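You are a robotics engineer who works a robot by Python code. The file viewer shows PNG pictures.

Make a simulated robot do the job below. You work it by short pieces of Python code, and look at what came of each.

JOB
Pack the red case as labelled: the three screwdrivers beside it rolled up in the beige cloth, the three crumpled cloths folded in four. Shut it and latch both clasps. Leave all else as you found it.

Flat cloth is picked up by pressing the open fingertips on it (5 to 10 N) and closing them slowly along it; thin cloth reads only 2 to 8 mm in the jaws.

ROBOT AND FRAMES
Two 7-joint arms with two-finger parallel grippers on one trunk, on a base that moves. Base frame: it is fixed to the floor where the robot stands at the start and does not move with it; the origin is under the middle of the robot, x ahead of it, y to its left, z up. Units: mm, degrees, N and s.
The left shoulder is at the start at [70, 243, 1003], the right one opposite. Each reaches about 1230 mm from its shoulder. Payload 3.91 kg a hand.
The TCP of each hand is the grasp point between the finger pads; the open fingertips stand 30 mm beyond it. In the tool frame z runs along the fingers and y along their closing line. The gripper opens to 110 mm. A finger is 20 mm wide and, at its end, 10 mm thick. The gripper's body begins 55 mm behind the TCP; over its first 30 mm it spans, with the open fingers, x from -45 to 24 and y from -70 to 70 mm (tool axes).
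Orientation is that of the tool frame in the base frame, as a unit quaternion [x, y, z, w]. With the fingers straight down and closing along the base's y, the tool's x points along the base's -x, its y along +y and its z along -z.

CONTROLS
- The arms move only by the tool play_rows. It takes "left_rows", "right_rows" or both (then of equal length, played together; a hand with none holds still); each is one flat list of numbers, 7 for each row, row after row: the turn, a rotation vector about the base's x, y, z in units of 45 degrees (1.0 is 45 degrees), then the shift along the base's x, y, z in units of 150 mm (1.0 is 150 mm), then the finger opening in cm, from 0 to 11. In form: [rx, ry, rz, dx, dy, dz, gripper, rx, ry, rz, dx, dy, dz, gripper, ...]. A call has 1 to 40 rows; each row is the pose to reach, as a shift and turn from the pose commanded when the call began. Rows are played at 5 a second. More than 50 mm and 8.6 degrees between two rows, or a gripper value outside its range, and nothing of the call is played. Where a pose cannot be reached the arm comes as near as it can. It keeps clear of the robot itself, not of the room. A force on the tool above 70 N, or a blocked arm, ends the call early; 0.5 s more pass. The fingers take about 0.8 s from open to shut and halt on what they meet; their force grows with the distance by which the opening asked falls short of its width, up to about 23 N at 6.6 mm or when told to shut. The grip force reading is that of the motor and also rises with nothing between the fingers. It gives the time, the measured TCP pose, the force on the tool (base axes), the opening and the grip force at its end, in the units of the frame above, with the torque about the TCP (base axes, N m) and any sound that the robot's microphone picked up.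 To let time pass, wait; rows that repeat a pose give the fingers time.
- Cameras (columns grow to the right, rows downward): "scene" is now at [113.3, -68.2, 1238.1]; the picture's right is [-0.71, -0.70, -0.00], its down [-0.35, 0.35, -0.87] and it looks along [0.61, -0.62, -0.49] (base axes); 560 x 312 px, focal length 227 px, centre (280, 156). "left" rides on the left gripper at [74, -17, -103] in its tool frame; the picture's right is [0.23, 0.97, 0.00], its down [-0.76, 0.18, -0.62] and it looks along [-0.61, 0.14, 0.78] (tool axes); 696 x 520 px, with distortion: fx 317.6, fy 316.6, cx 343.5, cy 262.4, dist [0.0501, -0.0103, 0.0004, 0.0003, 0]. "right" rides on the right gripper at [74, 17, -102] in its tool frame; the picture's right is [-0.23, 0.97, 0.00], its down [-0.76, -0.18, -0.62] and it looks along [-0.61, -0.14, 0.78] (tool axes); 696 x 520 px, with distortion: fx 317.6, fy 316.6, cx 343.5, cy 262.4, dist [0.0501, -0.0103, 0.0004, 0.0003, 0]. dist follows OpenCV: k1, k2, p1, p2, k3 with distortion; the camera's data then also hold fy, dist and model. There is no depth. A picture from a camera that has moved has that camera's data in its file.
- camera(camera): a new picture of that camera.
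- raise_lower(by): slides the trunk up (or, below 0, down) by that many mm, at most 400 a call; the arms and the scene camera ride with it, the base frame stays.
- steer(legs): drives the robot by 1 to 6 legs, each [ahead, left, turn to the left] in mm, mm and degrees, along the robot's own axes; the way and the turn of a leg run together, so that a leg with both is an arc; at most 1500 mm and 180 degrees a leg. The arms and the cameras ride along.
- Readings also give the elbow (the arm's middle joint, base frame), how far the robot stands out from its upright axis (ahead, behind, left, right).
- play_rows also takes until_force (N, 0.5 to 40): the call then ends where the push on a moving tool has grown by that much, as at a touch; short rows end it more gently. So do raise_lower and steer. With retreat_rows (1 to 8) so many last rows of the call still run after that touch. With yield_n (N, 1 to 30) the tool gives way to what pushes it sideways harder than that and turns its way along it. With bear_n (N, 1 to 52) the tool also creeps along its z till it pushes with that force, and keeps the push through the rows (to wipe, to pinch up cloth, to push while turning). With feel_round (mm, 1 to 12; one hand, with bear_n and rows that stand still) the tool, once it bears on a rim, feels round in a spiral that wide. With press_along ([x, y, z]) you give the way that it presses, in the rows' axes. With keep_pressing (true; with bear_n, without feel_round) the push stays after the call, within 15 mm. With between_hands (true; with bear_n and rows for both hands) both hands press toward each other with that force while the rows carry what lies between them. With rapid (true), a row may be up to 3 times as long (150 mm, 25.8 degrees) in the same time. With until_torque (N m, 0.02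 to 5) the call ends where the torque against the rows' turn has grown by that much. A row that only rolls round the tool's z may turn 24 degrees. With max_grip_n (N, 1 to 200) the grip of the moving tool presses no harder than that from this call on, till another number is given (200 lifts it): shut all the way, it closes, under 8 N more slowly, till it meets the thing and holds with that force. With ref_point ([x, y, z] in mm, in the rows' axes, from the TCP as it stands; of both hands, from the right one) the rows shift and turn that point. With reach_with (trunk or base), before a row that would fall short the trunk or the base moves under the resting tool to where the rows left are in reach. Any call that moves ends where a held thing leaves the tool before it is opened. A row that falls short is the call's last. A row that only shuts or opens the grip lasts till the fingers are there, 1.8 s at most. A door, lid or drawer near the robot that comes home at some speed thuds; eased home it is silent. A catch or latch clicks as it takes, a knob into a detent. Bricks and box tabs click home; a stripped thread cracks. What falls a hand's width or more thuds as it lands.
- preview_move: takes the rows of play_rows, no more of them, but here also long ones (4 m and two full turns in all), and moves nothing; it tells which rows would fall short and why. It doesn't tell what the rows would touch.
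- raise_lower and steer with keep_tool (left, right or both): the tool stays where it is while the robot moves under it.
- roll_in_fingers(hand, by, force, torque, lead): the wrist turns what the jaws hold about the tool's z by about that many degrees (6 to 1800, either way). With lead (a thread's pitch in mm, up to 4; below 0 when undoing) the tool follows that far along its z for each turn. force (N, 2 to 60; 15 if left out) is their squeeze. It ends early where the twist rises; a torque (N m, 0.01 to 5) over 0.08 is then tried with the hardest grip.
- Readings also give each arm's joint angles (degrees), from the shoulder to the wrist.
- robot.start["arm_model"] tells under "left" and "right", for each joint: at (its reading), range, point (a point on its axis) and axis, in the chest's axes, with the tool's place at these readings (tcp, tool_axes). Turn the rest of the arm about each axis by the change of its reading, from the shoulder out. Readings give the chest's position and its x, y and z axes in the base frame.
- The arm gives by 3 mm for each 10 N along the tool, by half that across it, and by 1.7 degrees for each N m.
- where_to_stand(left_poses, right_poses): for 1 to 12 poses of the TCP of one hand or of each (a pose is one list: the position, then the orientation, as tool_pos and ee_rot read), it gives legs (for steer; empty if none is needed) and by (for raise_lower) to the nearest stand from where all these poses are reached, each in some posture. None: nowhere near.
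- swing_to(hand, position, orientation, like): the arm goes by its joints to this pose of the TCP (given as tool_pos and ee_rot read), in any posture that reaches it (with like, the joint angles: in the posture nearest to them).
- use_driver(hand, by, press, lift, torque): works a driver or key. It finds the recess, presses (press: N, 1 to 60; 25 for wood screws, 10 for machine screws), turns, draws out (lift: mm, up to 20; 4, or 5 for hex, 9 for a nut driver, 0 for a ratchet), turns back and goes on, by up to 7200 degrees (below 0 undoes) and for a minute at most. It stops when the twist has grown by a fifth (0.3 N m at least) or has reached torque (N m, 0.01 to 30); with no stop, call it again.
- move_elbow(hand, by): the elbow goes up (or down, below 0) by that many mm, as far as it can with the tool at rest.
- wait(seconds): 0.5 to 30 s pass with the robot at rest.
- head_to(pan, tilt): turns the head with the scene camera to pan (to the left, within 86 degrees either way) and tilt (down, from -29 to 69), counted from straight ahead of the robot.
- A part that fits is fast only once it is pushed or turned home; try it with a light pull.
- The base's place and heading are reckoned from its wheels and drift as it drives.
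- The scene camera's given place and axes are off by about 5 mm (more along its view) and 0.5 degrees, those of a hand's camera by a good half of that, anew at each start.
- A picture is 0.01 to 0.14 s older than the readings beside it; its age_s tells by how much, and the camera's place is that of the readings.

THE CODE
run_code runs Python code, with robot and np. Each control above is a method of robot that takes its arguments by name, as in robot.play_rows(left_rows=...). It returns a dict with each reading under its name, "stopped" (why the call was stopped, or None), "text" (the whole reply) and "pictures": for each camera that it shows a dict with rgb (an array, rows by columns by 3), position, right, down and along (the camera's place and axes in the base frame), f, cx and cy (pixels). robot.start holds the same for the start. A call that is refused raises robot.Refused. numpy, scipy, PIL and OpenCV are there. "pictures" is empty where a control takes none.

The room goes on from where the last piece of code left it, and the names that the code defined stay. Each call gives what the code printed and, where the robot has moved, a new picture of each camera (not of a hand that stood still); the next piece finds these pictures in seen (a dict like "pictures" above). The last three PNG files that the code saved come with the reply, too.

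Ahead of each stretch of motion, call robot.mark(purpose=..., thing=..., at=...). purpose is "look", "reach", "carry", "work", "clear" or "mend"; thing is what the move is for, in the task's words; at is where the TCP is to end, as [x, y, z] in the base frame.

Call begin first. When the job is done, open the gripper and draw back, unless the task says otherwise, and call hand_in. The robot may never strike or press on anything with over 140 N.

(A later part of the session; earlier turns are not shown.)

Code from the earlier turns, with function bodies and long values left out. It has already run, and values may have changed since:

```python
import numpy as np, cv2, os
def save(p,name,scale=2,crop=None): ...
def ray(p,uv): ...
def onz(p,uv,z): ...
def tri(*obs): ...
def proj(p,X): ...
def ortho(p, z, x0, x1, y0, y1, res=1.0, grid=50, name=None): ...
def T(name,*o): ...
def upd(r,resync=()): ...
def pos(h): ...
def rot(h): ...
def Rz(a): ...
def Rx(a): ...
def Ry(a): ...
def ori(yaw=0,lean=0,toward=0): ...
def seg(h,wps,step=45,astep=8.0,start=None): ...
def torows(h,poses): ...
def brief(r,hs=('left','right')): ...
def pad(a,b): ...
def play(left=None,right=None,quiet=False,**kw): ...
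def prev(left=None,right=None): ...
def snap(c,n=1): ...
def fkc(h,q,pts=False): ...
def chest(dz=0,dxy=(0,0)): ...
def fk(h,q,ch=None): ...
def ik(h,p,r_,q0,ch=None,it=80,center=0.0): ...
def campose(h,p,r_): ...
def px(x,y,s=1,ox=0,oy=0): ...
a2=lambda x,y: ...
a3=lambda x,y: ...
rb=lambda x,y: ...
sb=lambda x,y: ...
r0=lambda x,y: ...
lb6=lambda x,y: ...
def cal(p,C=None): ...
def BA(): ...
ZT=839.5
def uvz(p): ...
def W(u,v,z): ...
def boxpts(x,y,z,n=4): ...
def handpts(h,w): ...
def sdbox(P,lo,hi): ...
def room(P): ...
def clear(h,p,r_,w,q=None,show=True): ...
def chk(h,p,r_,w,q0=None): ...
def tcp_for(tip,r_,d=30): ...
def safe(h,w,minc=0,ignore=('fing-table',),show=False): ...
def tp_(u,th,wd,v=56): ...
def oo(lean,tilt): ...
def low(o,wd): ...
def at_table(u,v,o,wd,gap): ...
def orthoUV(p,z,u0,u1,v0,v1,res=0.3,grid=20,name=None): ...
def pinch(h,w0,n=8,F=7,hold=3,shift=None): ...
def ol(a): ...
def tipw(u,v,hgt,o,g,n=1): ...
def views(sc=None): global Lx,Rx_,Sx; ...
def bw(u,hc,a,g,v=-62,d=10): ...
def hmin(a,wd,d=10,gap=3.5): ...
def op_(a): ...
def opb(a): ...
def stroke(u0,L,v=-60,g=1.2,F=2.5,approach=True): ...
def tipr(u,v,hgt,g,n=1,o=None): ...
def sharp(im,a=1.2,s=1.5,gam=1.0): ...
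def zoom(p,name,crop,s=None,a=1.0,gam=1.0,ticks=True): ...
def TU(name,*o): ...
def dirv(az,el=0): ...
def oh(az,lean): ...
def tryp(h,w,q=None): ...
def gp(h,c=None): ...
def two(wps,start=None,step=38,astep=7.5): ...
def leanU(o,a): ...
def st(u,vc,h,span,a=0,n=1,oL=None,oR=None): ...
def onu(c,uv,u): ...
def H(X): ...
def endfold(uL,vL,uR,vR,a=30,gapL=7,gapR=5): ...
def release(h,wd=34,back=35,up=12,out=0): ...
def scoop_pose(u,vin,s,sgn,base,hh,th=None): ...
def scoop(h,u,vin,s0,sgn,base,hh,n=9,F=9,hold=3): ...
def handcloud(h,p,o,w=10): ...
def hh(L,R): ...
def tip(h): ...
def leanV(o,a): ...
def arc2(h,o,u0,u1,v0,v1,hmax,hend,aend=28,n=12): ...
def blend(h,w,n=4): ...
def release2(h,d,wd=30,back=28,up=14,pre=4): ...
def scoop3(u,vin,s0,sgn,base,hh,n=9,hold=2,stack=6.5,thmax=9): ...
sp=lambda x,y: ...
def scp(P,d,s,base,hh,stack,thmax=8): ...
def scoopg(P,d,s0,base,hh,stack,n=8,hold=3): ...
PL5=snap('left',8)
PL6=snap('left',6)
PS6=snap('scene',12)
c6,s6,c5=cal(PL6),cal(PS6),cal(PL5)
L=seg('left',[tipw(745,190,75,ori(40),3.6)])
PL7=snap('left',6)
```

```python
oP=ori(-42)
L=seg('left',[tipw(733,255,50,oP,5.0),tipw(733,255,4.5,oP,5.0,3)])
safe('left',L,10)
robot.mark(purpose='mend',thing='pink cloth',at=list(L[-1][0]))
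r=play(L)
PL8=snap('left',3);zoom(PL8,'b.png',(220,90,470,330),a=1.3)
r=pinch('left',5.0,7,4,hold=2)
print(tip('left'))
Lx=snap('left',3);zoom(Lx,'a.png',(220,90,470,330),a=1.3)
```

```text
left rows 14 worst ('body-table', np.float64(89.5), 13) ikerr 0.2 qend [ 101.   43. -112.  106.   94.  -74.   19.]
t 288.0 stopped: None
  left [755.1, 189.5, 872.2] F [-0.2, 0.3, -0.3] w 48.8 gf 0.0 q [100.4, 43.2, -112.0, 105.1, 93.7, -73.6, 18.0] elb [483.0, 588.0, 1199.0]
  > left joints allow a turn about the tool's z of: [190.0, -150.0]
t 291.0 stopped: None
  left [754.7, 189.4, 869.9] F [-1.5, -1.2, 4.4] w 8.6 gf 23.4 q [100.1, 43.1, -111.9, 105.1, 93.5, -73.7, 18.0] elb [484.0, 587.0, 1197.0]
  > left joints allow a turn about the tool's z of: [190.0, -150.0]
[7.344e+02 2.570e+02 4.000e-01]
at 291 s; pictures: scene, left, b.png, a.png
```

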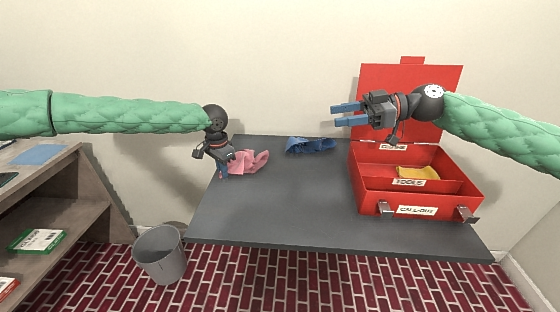

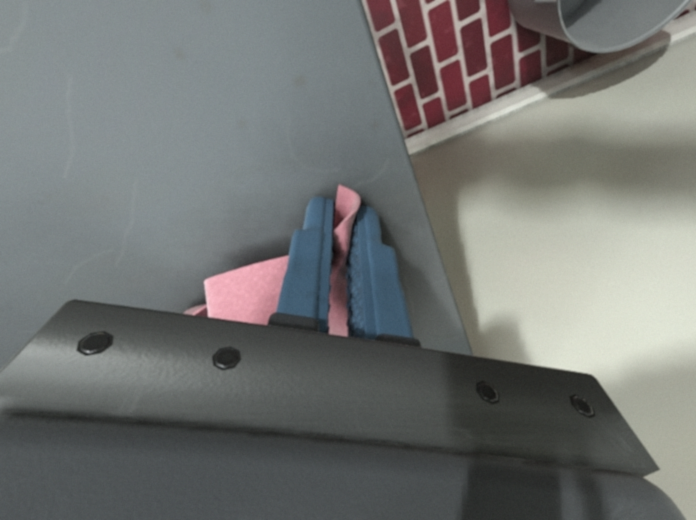

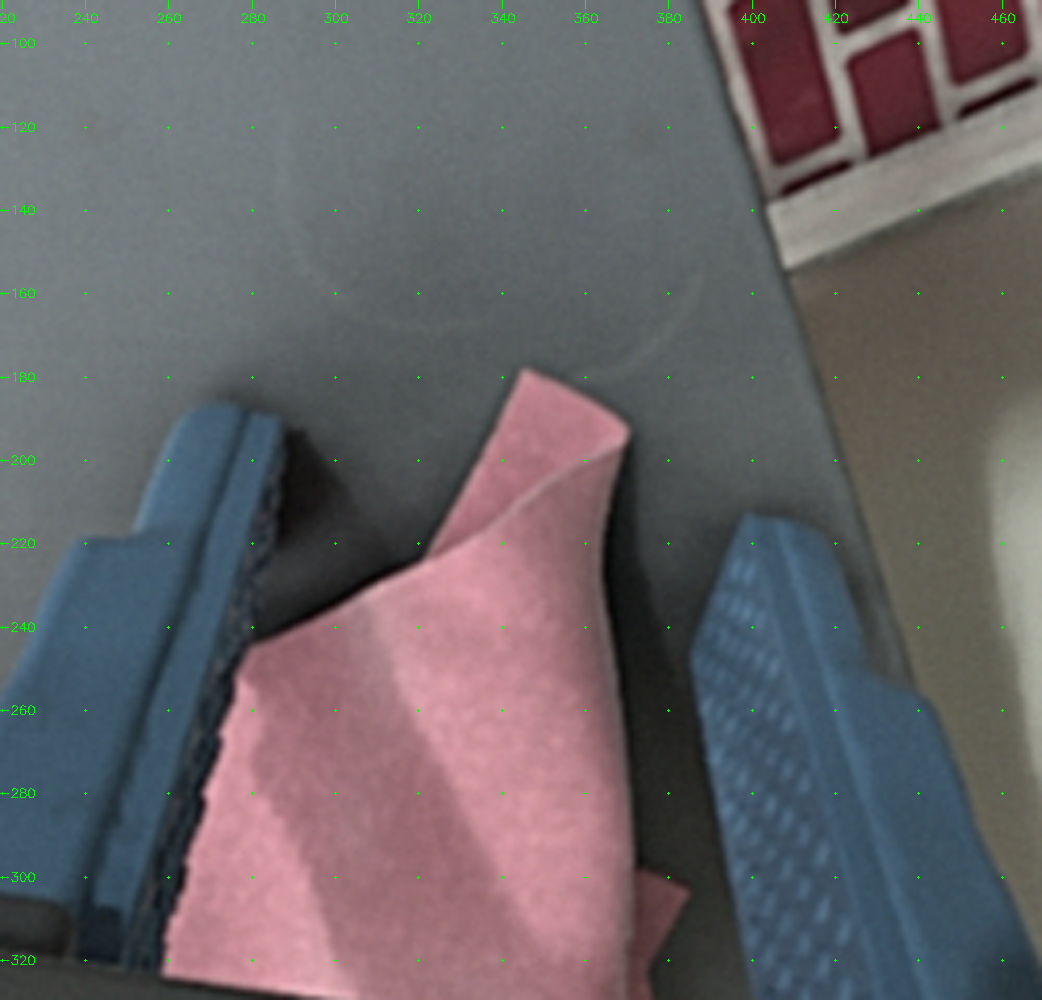

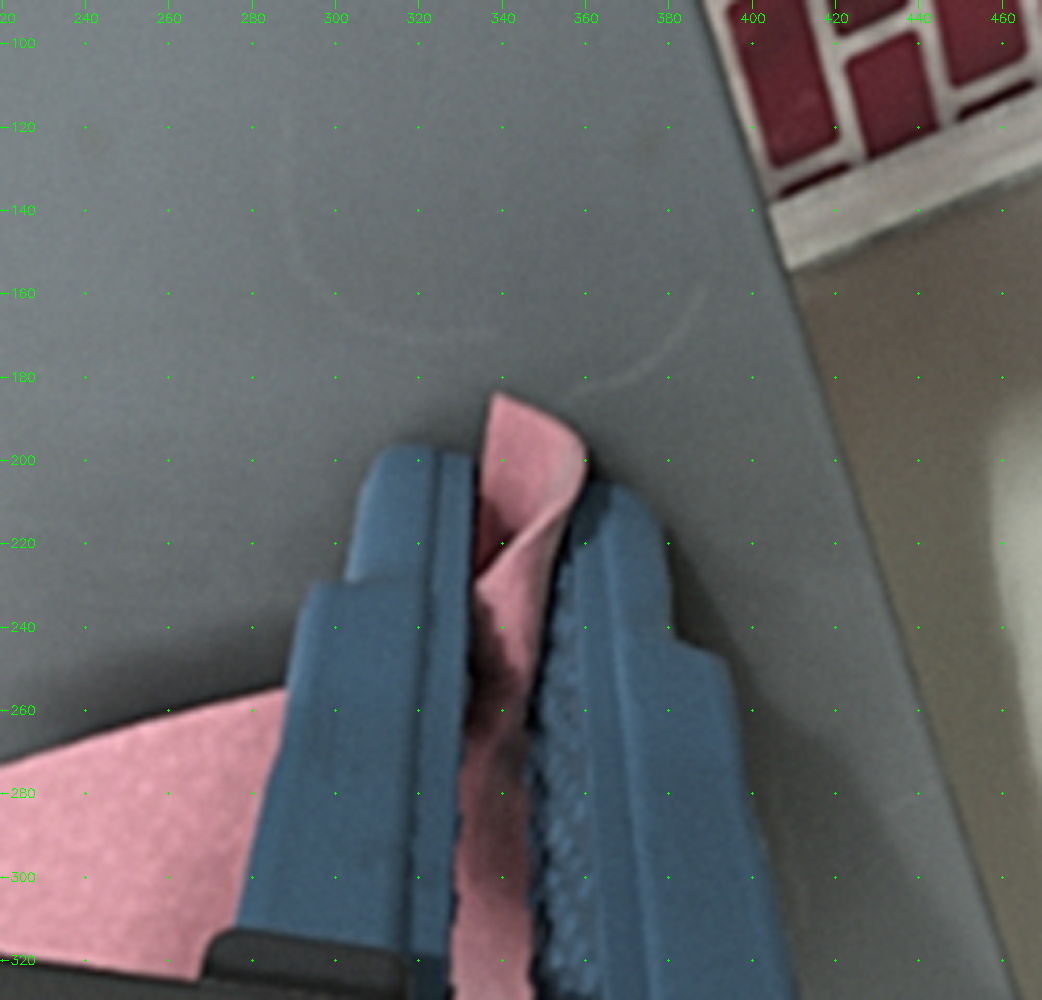

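```python
L=seg('left',[tipw(736,252,35,oP,0,4),tipw(742,243,80,ori(-48),0,3)])
robot.mark(purpose='carry',thing='pink cloth',at=list(tipw(715,170,470,oP,0)[0]))
r=play(L)
Lx=snap('left',3);zoom(Lx,'a.png',(220,90,470,330),a=1.3);zoom(snap('scene',6),'b.png',(195,120,285,190))
```

```text
t 292.8 stopped: None
  left [760.6, 174.6, 947.8] F [-0.5, -0.3, -0.6] w 8.9 gf 22.9 q [104.4, 42.3, -108.9, 104.8, 97.9, -78.6, 11.9] elb [483.0, 581.0, 1230.0]
  > left joints allow a turn about the tool's z of: [180.0, -160.0]
at 293 s; pictures: scene, left, a.png, b.png
```

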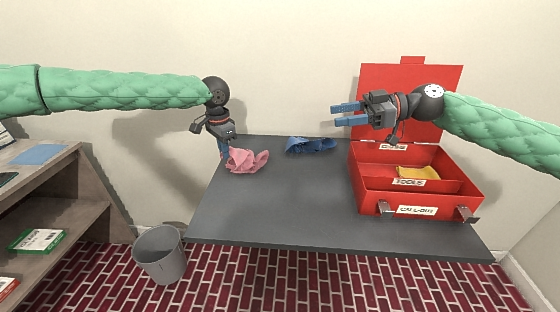

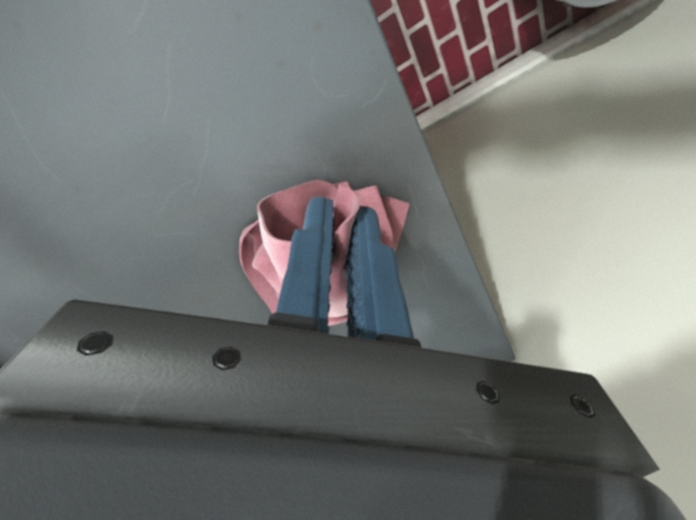

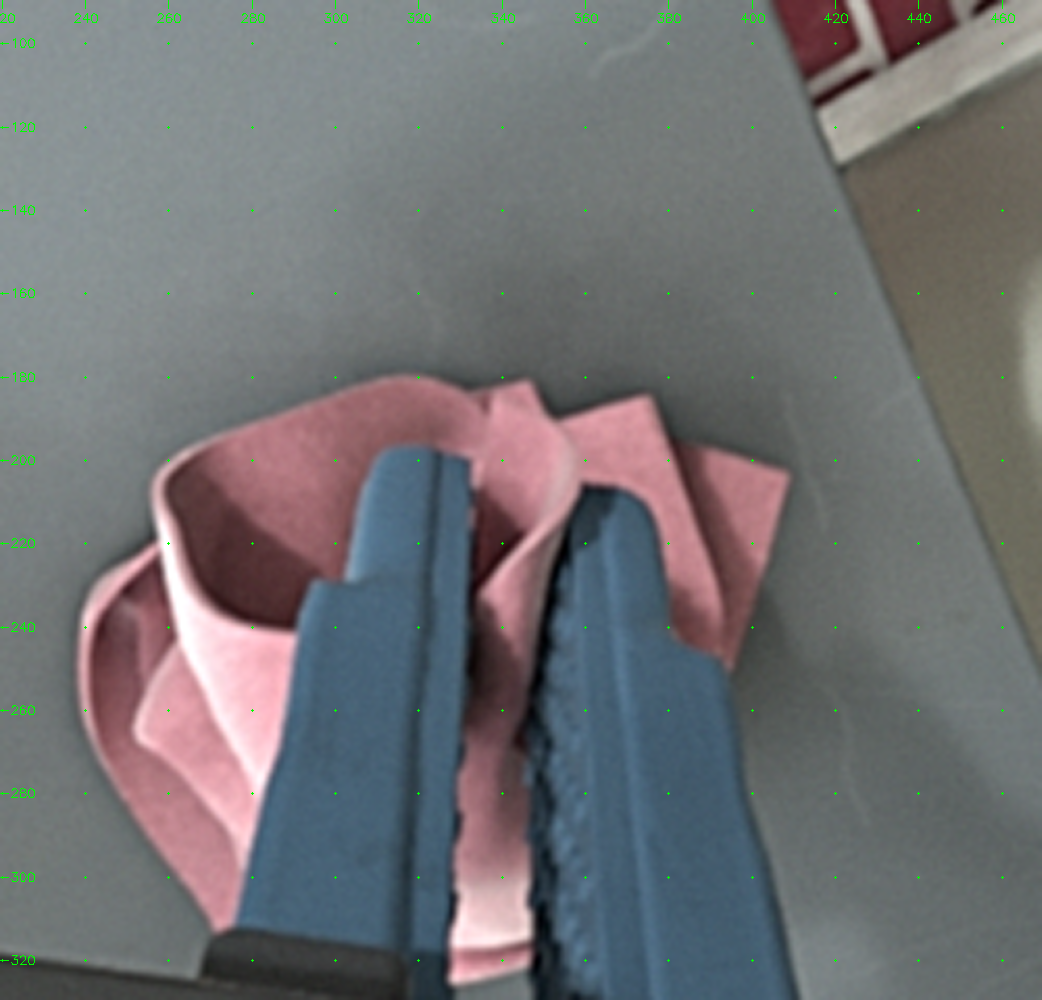

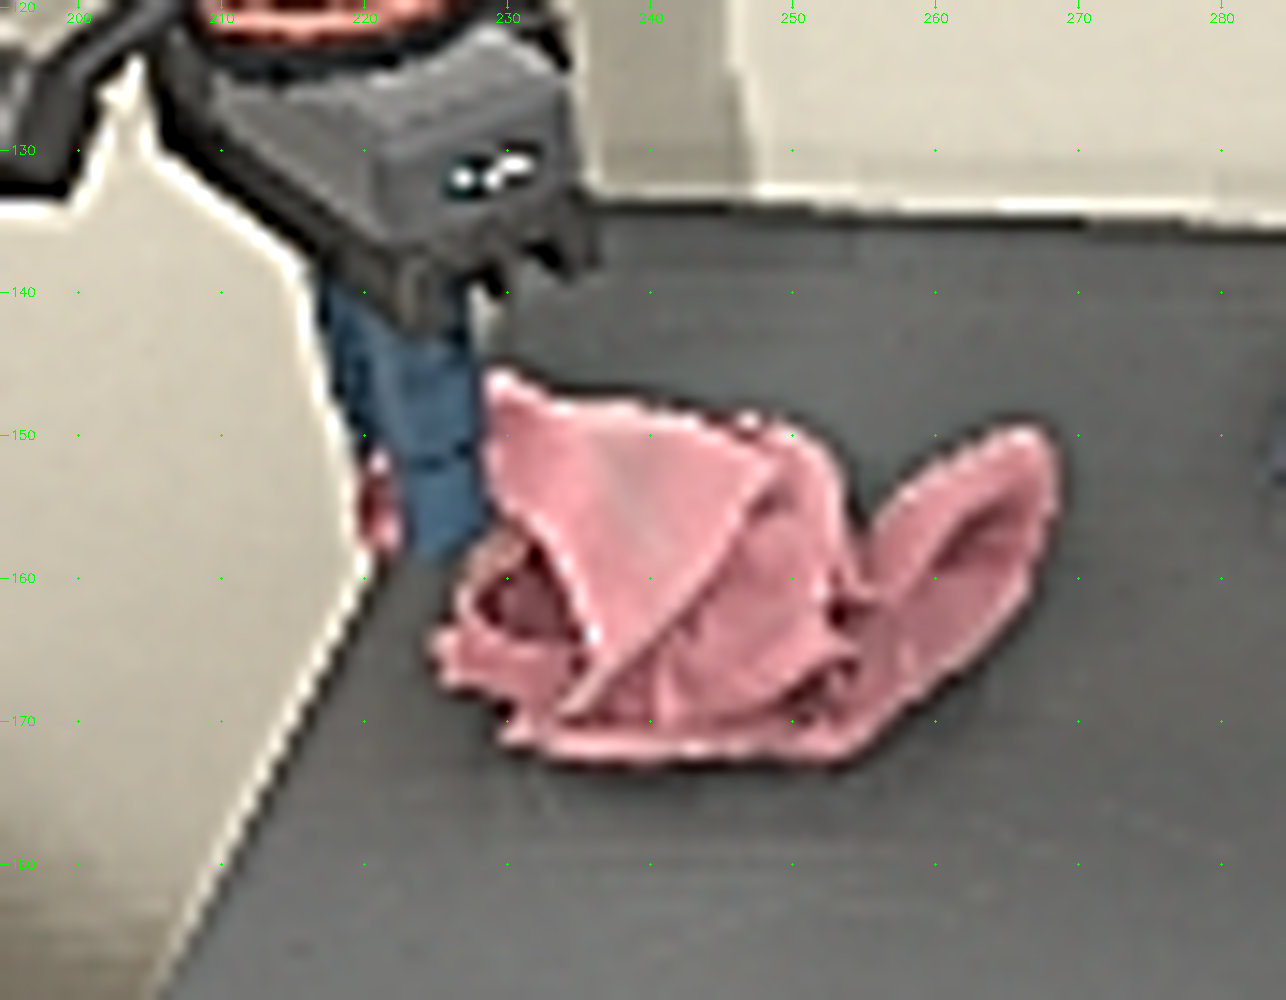

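```python
L=seg('left',[tipw(765,200,220,ori(-62),0,5),tipw(750,175,380,ori(-80),0,5),tipw(715,170,470,ori(-92),0,4)])
safe('left',L,10)
r=play(L)
views((180,0,330,160))
```

```text
left rows 14 worst ('body-wall', np.float64(190.16408907567438), 4) ikerr 0.0 qend [ 122.   33.  -92.   92.  118. -105.  -30.]
t 296.8 stopped: None
  left [727.9, 104.7, 1337.0] F [0.0, -0.1, -0.7] w 3.0 gf 10.7 q [122.0, 33.5, -92.0, 91.9, 117.6, -104.5, -30.6] elb [470.0, 511.0, 1385.0]
  > left joints allow a turn about the tool's z of: [140.0, -230.0]
at 297 s; pictures: scene, left, a.png, b.png, c.png
```

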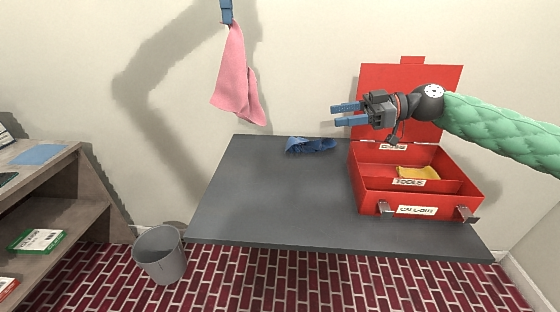

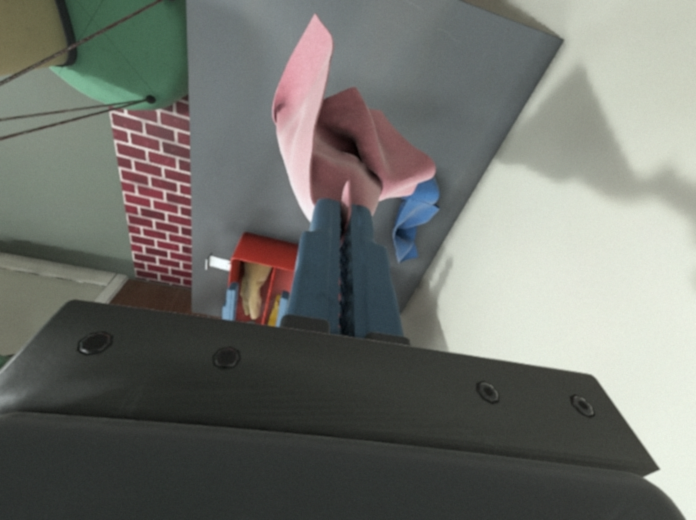

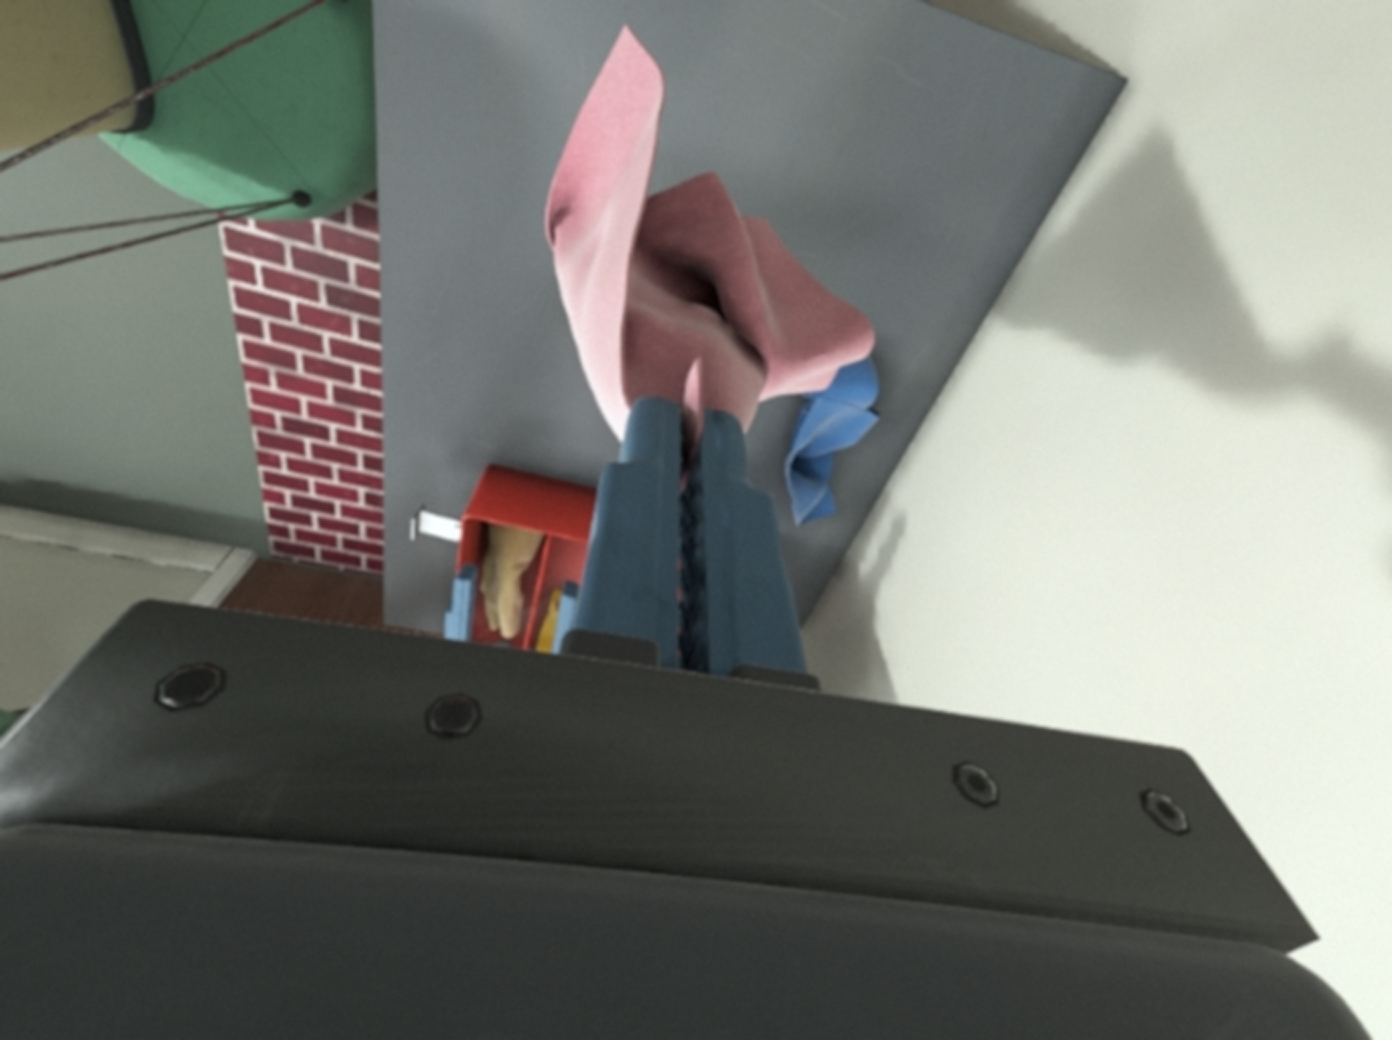

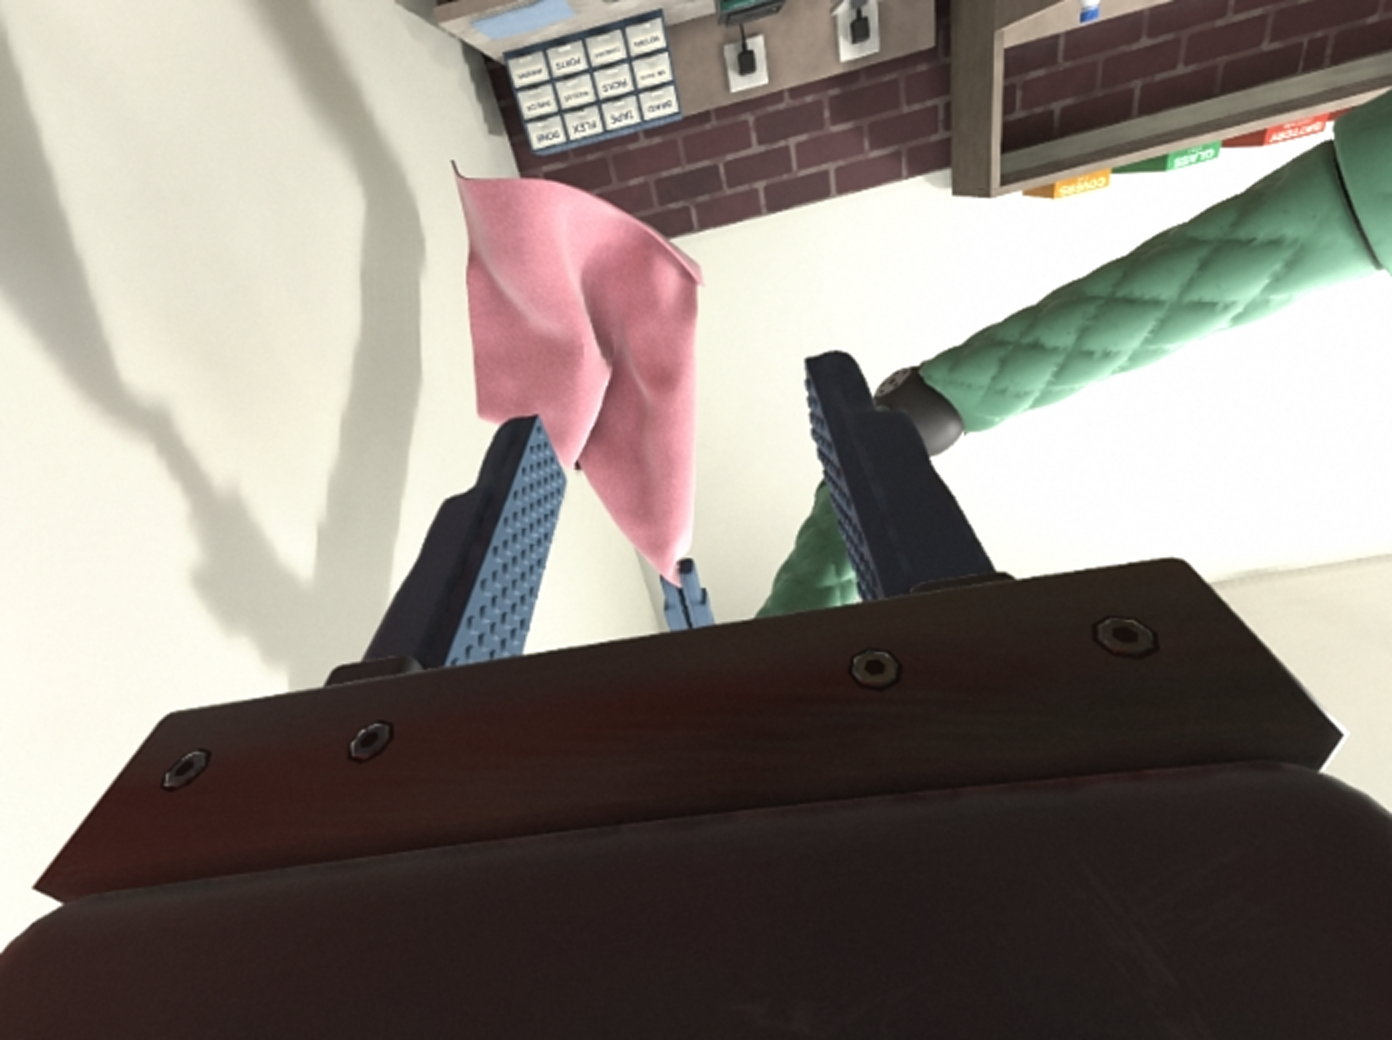

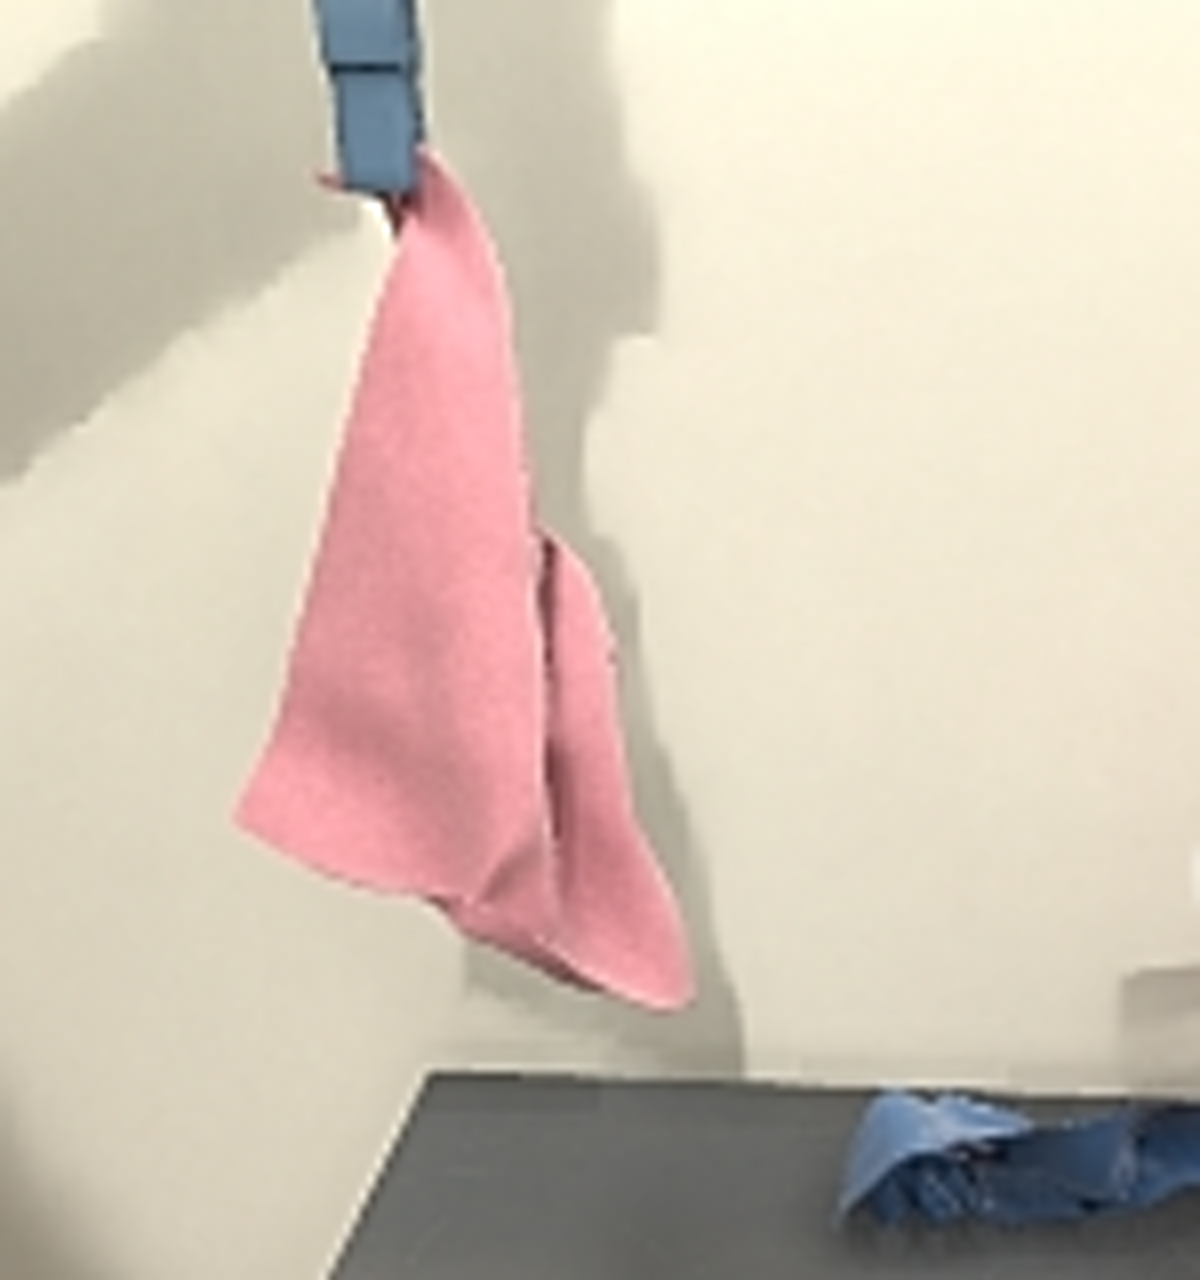

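```python
PL9=snap('left',8);PR9=snap('right',8);PS9=snap('scene',10)
zoom(PL9,'a.png',(255,0,455,240),a=1.8,gam=0.9)
zoom(PR9,'b.png',(210,60,380,310),a=1.6,gam=1.0)
zoom(PS9,'c.png',(195,10,285,135),a=1.2,gam=1.3)
cl,cr,cs=cal(PL9),cal(PR9),cal(PS9)
B=TU('B',(cl,(313,13)),(cs,(209,102)))
print(proj(cr,B),np.linalg.norm(B-gp('left')))
F1=TU('fold near',(cl,(273,112)),(cs,(238,112.5)))
print(proj(cr,F1))
C=TU('low',(cr,(226,80)),(cs,(265,125)));print(proj(cl,C),np.linalg.norm(C-gp('left')))
K=TU('kink',(cr,(289,233)),(cs,(248,66)));print(proj(cl,K),np.linalg.norm(K-gp('left')))
```

```text
B uvh [675.  231.6 297.8] [0.4, 0.4]
[[341.26066142 152.47309863]] 189.063416278511
fold near uvh [653.9 153.2 281.4] [0.2, 0.2]
[[356.89977993 144.82682989]]
low uvh [755.3 102.4 196.2] [0.6, 0.6]
[[357.75671493 160.7355456 ]] 286.8183269323347
kink uvh [758.2 142.5 364.4] [2.6, 2.6]
[[386.06693927 192.1871512 ]] 119.16553098434507
at 299 s; pictures: a.png, b.png, c.png
```

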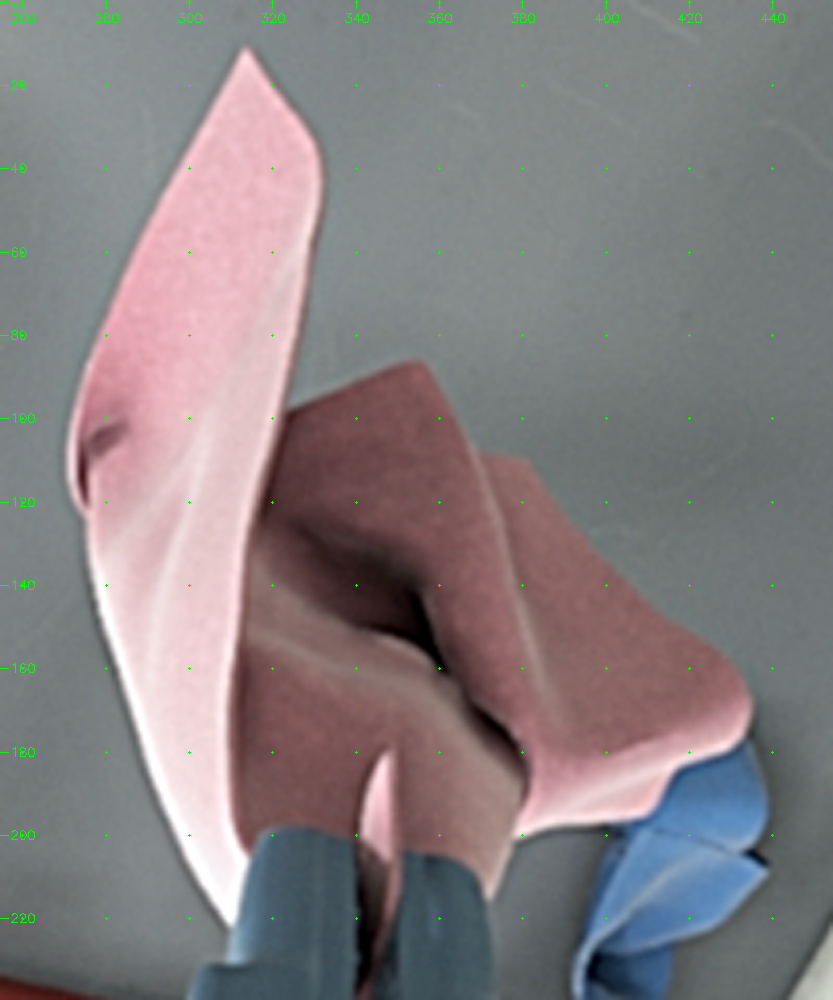

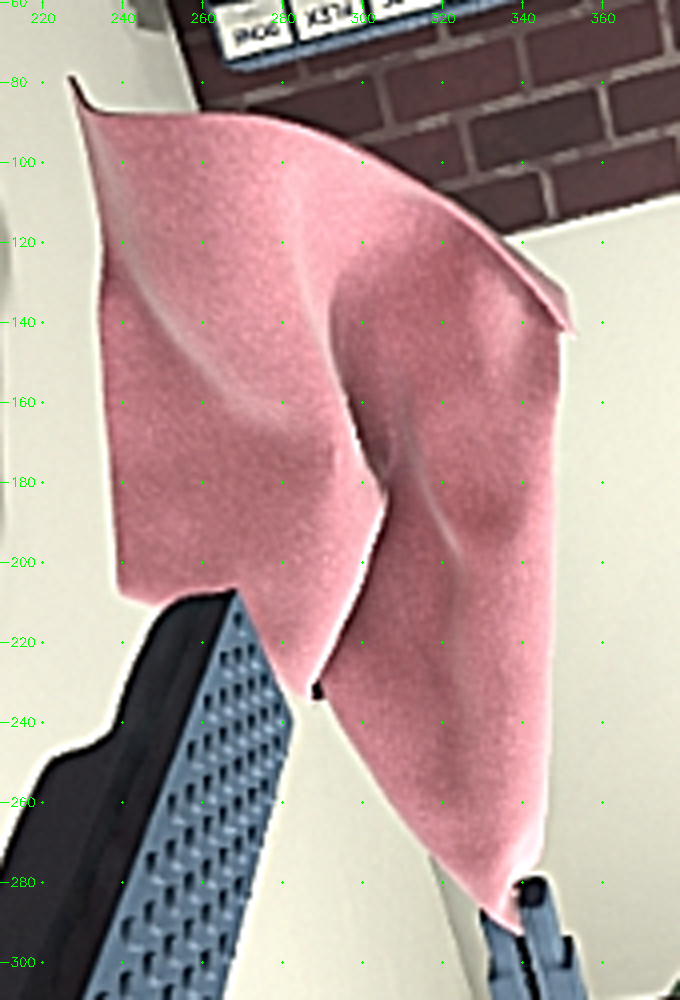

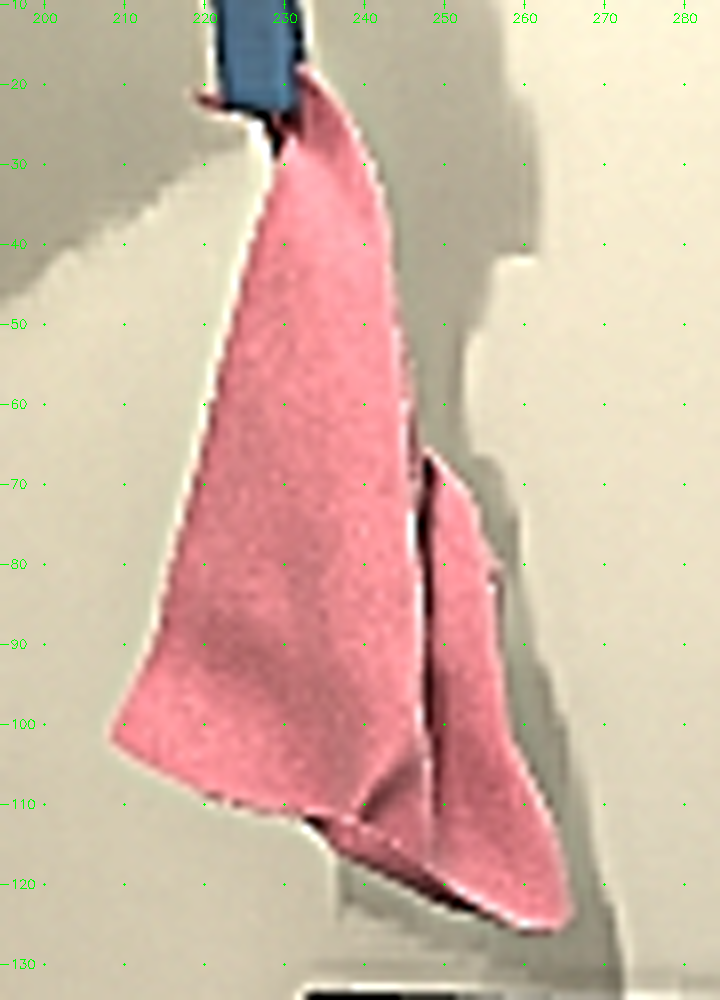

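```python
L=seg('left',[tipw(700,165,465,ori(66),0)])
oH=oh(52,80)
R=seg('right',[tipw(625,5,298,oH,6.0,len(L))])
print(hh(L,R));safe('left',L,10);safe('right',R,10)
robot.mark(purpose='reach',thing='pink cloth',at=list(R[-1][0]))
r=play(L,R)
robot.wait(seconds=0.5)
PL9=snap('left',6);PR9=snap('right',6);PS9=snap('scene',10)
zoom(PL9,'a.png',(230,0,480,260),a=1.8,gam=0.9)
zoom(PR9,'b.png',(150,0,500,330),a=1.6,gam=1.0)
zoom(PS9,'c.png',(180,10,310,150),a=1.2,gam=1.3)
```

```text
(224, 19)
left rows 20 worst ('body-wall', np.float64(243.01238453357962), 3) ikerr 0.3 qend [ 141.   30. -118.   94.  132.  -90.  119.]
right rows 20 worst ('cam-case', np.float64(92.79275221140529), 0) ikerr 0.2 qend [ 83.  62. -76. 141.  36. -32.  58.]
t 303.8 stopped: None
  left [711.9, 101.9, 1332.6] F [0.1, -0.6, -0.4] w 2.6 gf 10.5 q [140.7, 30.0, -118.1, 94.3, 131.9, -89.5, 118.9] elb [390.0, 485.0, 1500.0]
  right [605.0, -75.4, 1140.8] F [0.4, -0.1, 0.5] w 60.1 gf 0.1 q [77.3, 60.7, -70.6, 140.6, 37.9, -33.5, 54.5] elb [360.0, -697.0, 1083.0]
  > left joints allow a turn about the tool's z of: [300.0, -70.0]
  > right joints allow a turn about the tool's z of: [180.0, -310.0]
at 305 s; pictures: scene, right, left, a.png, b.png, c.png
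```

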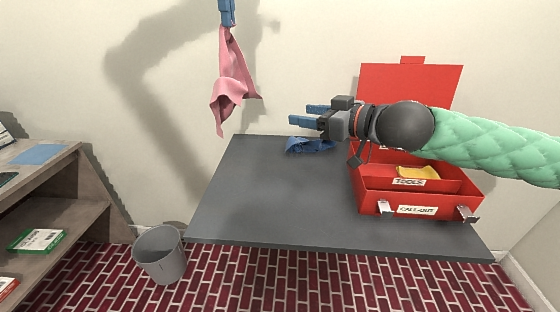

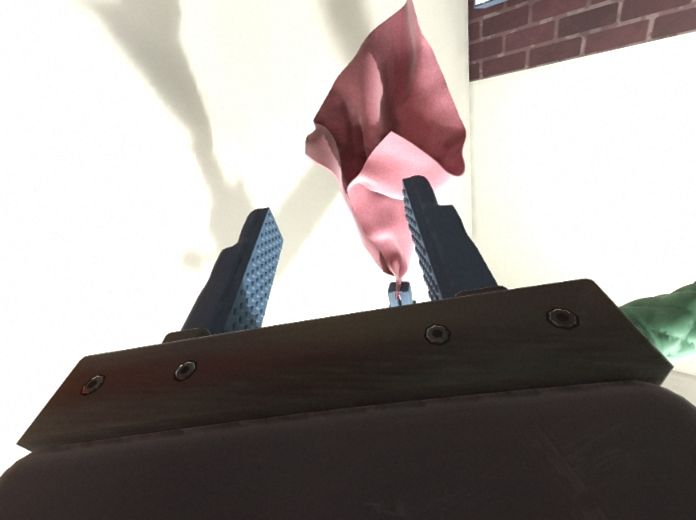

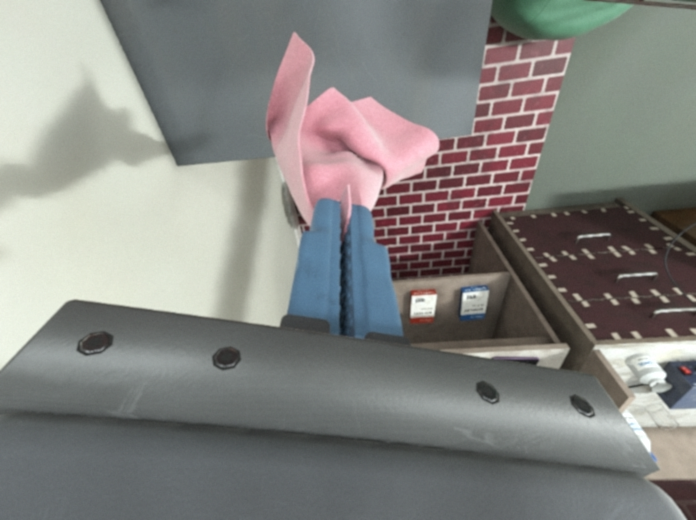

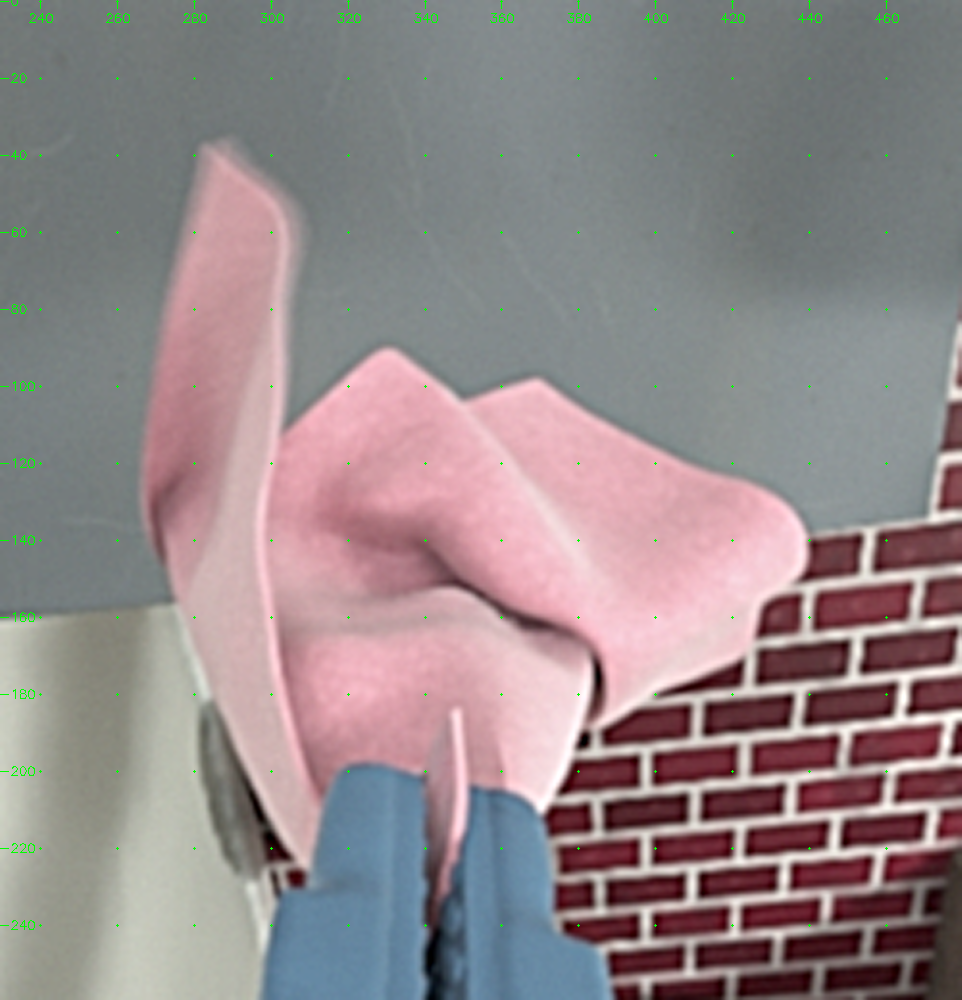

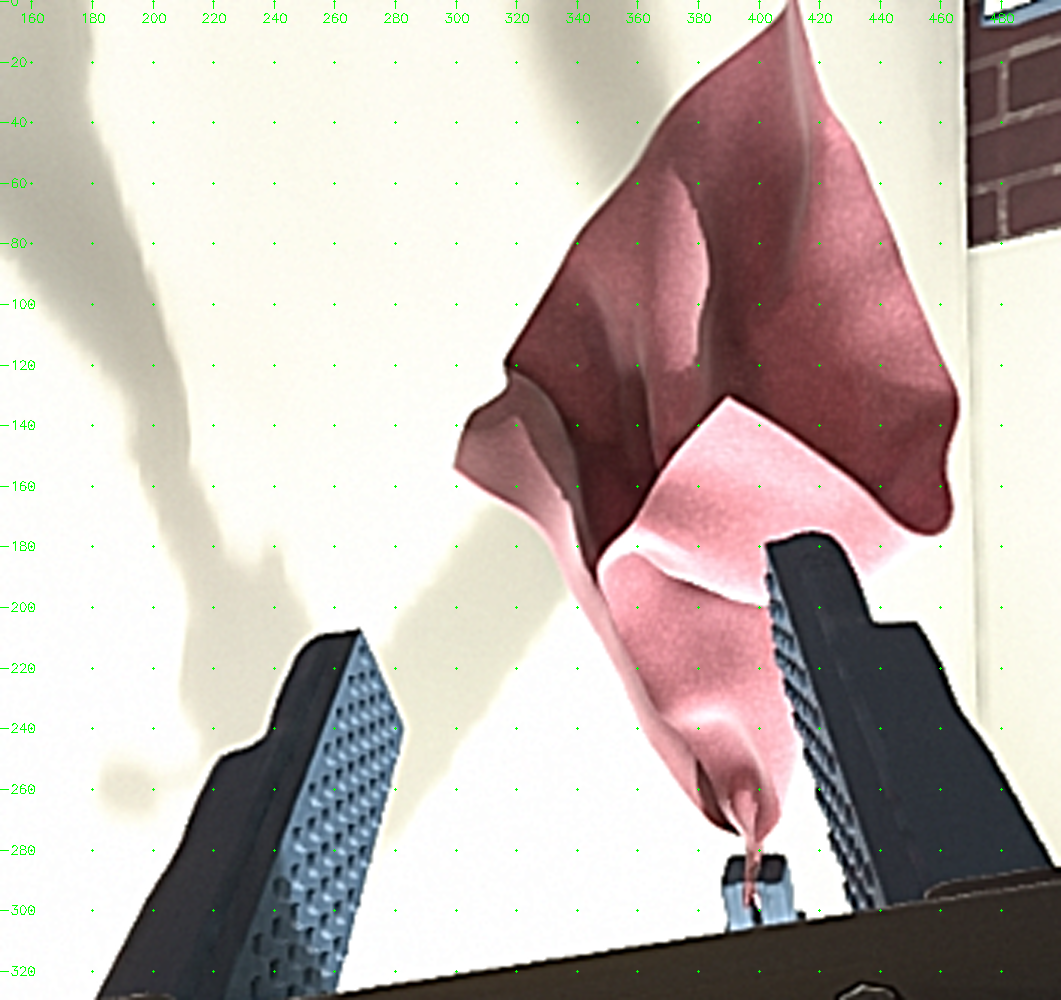

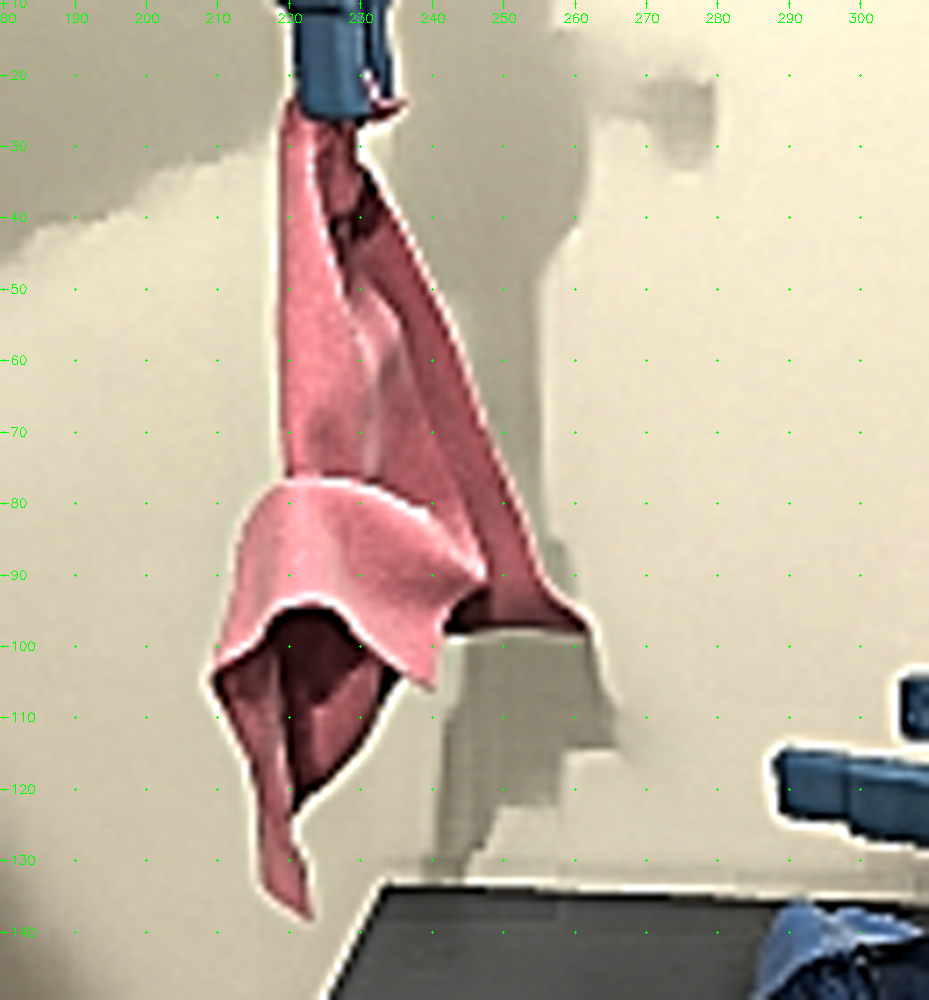

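```python
PL9=snap('left',4);PR9=snap('right',4);PS9=snap('scene',10)
zoom(PL9,'a.png',(250,10,460,230),a=1.8,gam=0.9)
zoom(PR9,'b.png',(280,90,480,230),a=1.6,gam=0.9)
zoom(PS9,'c.png',(200,60,275,125),a=1.2,gam=1.3)
cl,cr,cs=cal(PL9),cal(PR9),cal(PS9)
D=TU('D',(cl,(369,98)),(cr,(390,131)),(cs,(239.5,106)));print(np.linalg.norm(D-gp('left')))
B=TU('B',(cl,(284,37)),(cr,(300,154)),(cs,(262,98)));print(np.linalg.norm(B-gp('left')))
C=TU('C',(cr,(411,-2)),(cs,(223,138)));print(np.linalg.norm(C-gp('left')))
```

```text
D uvh [677.7 153.9 287.6] [0.8, 1.1, 0.6]
181.1181417245799
B uvh [740.6 104.7 286.9] [0.5, 1.4, 1.0]
194.192627260033
C uvh [671.9 209.1 196.5] [2.8, 2.8]
275.49948731368465
at 305 s; pictures: a.png, b.png, c.png
```

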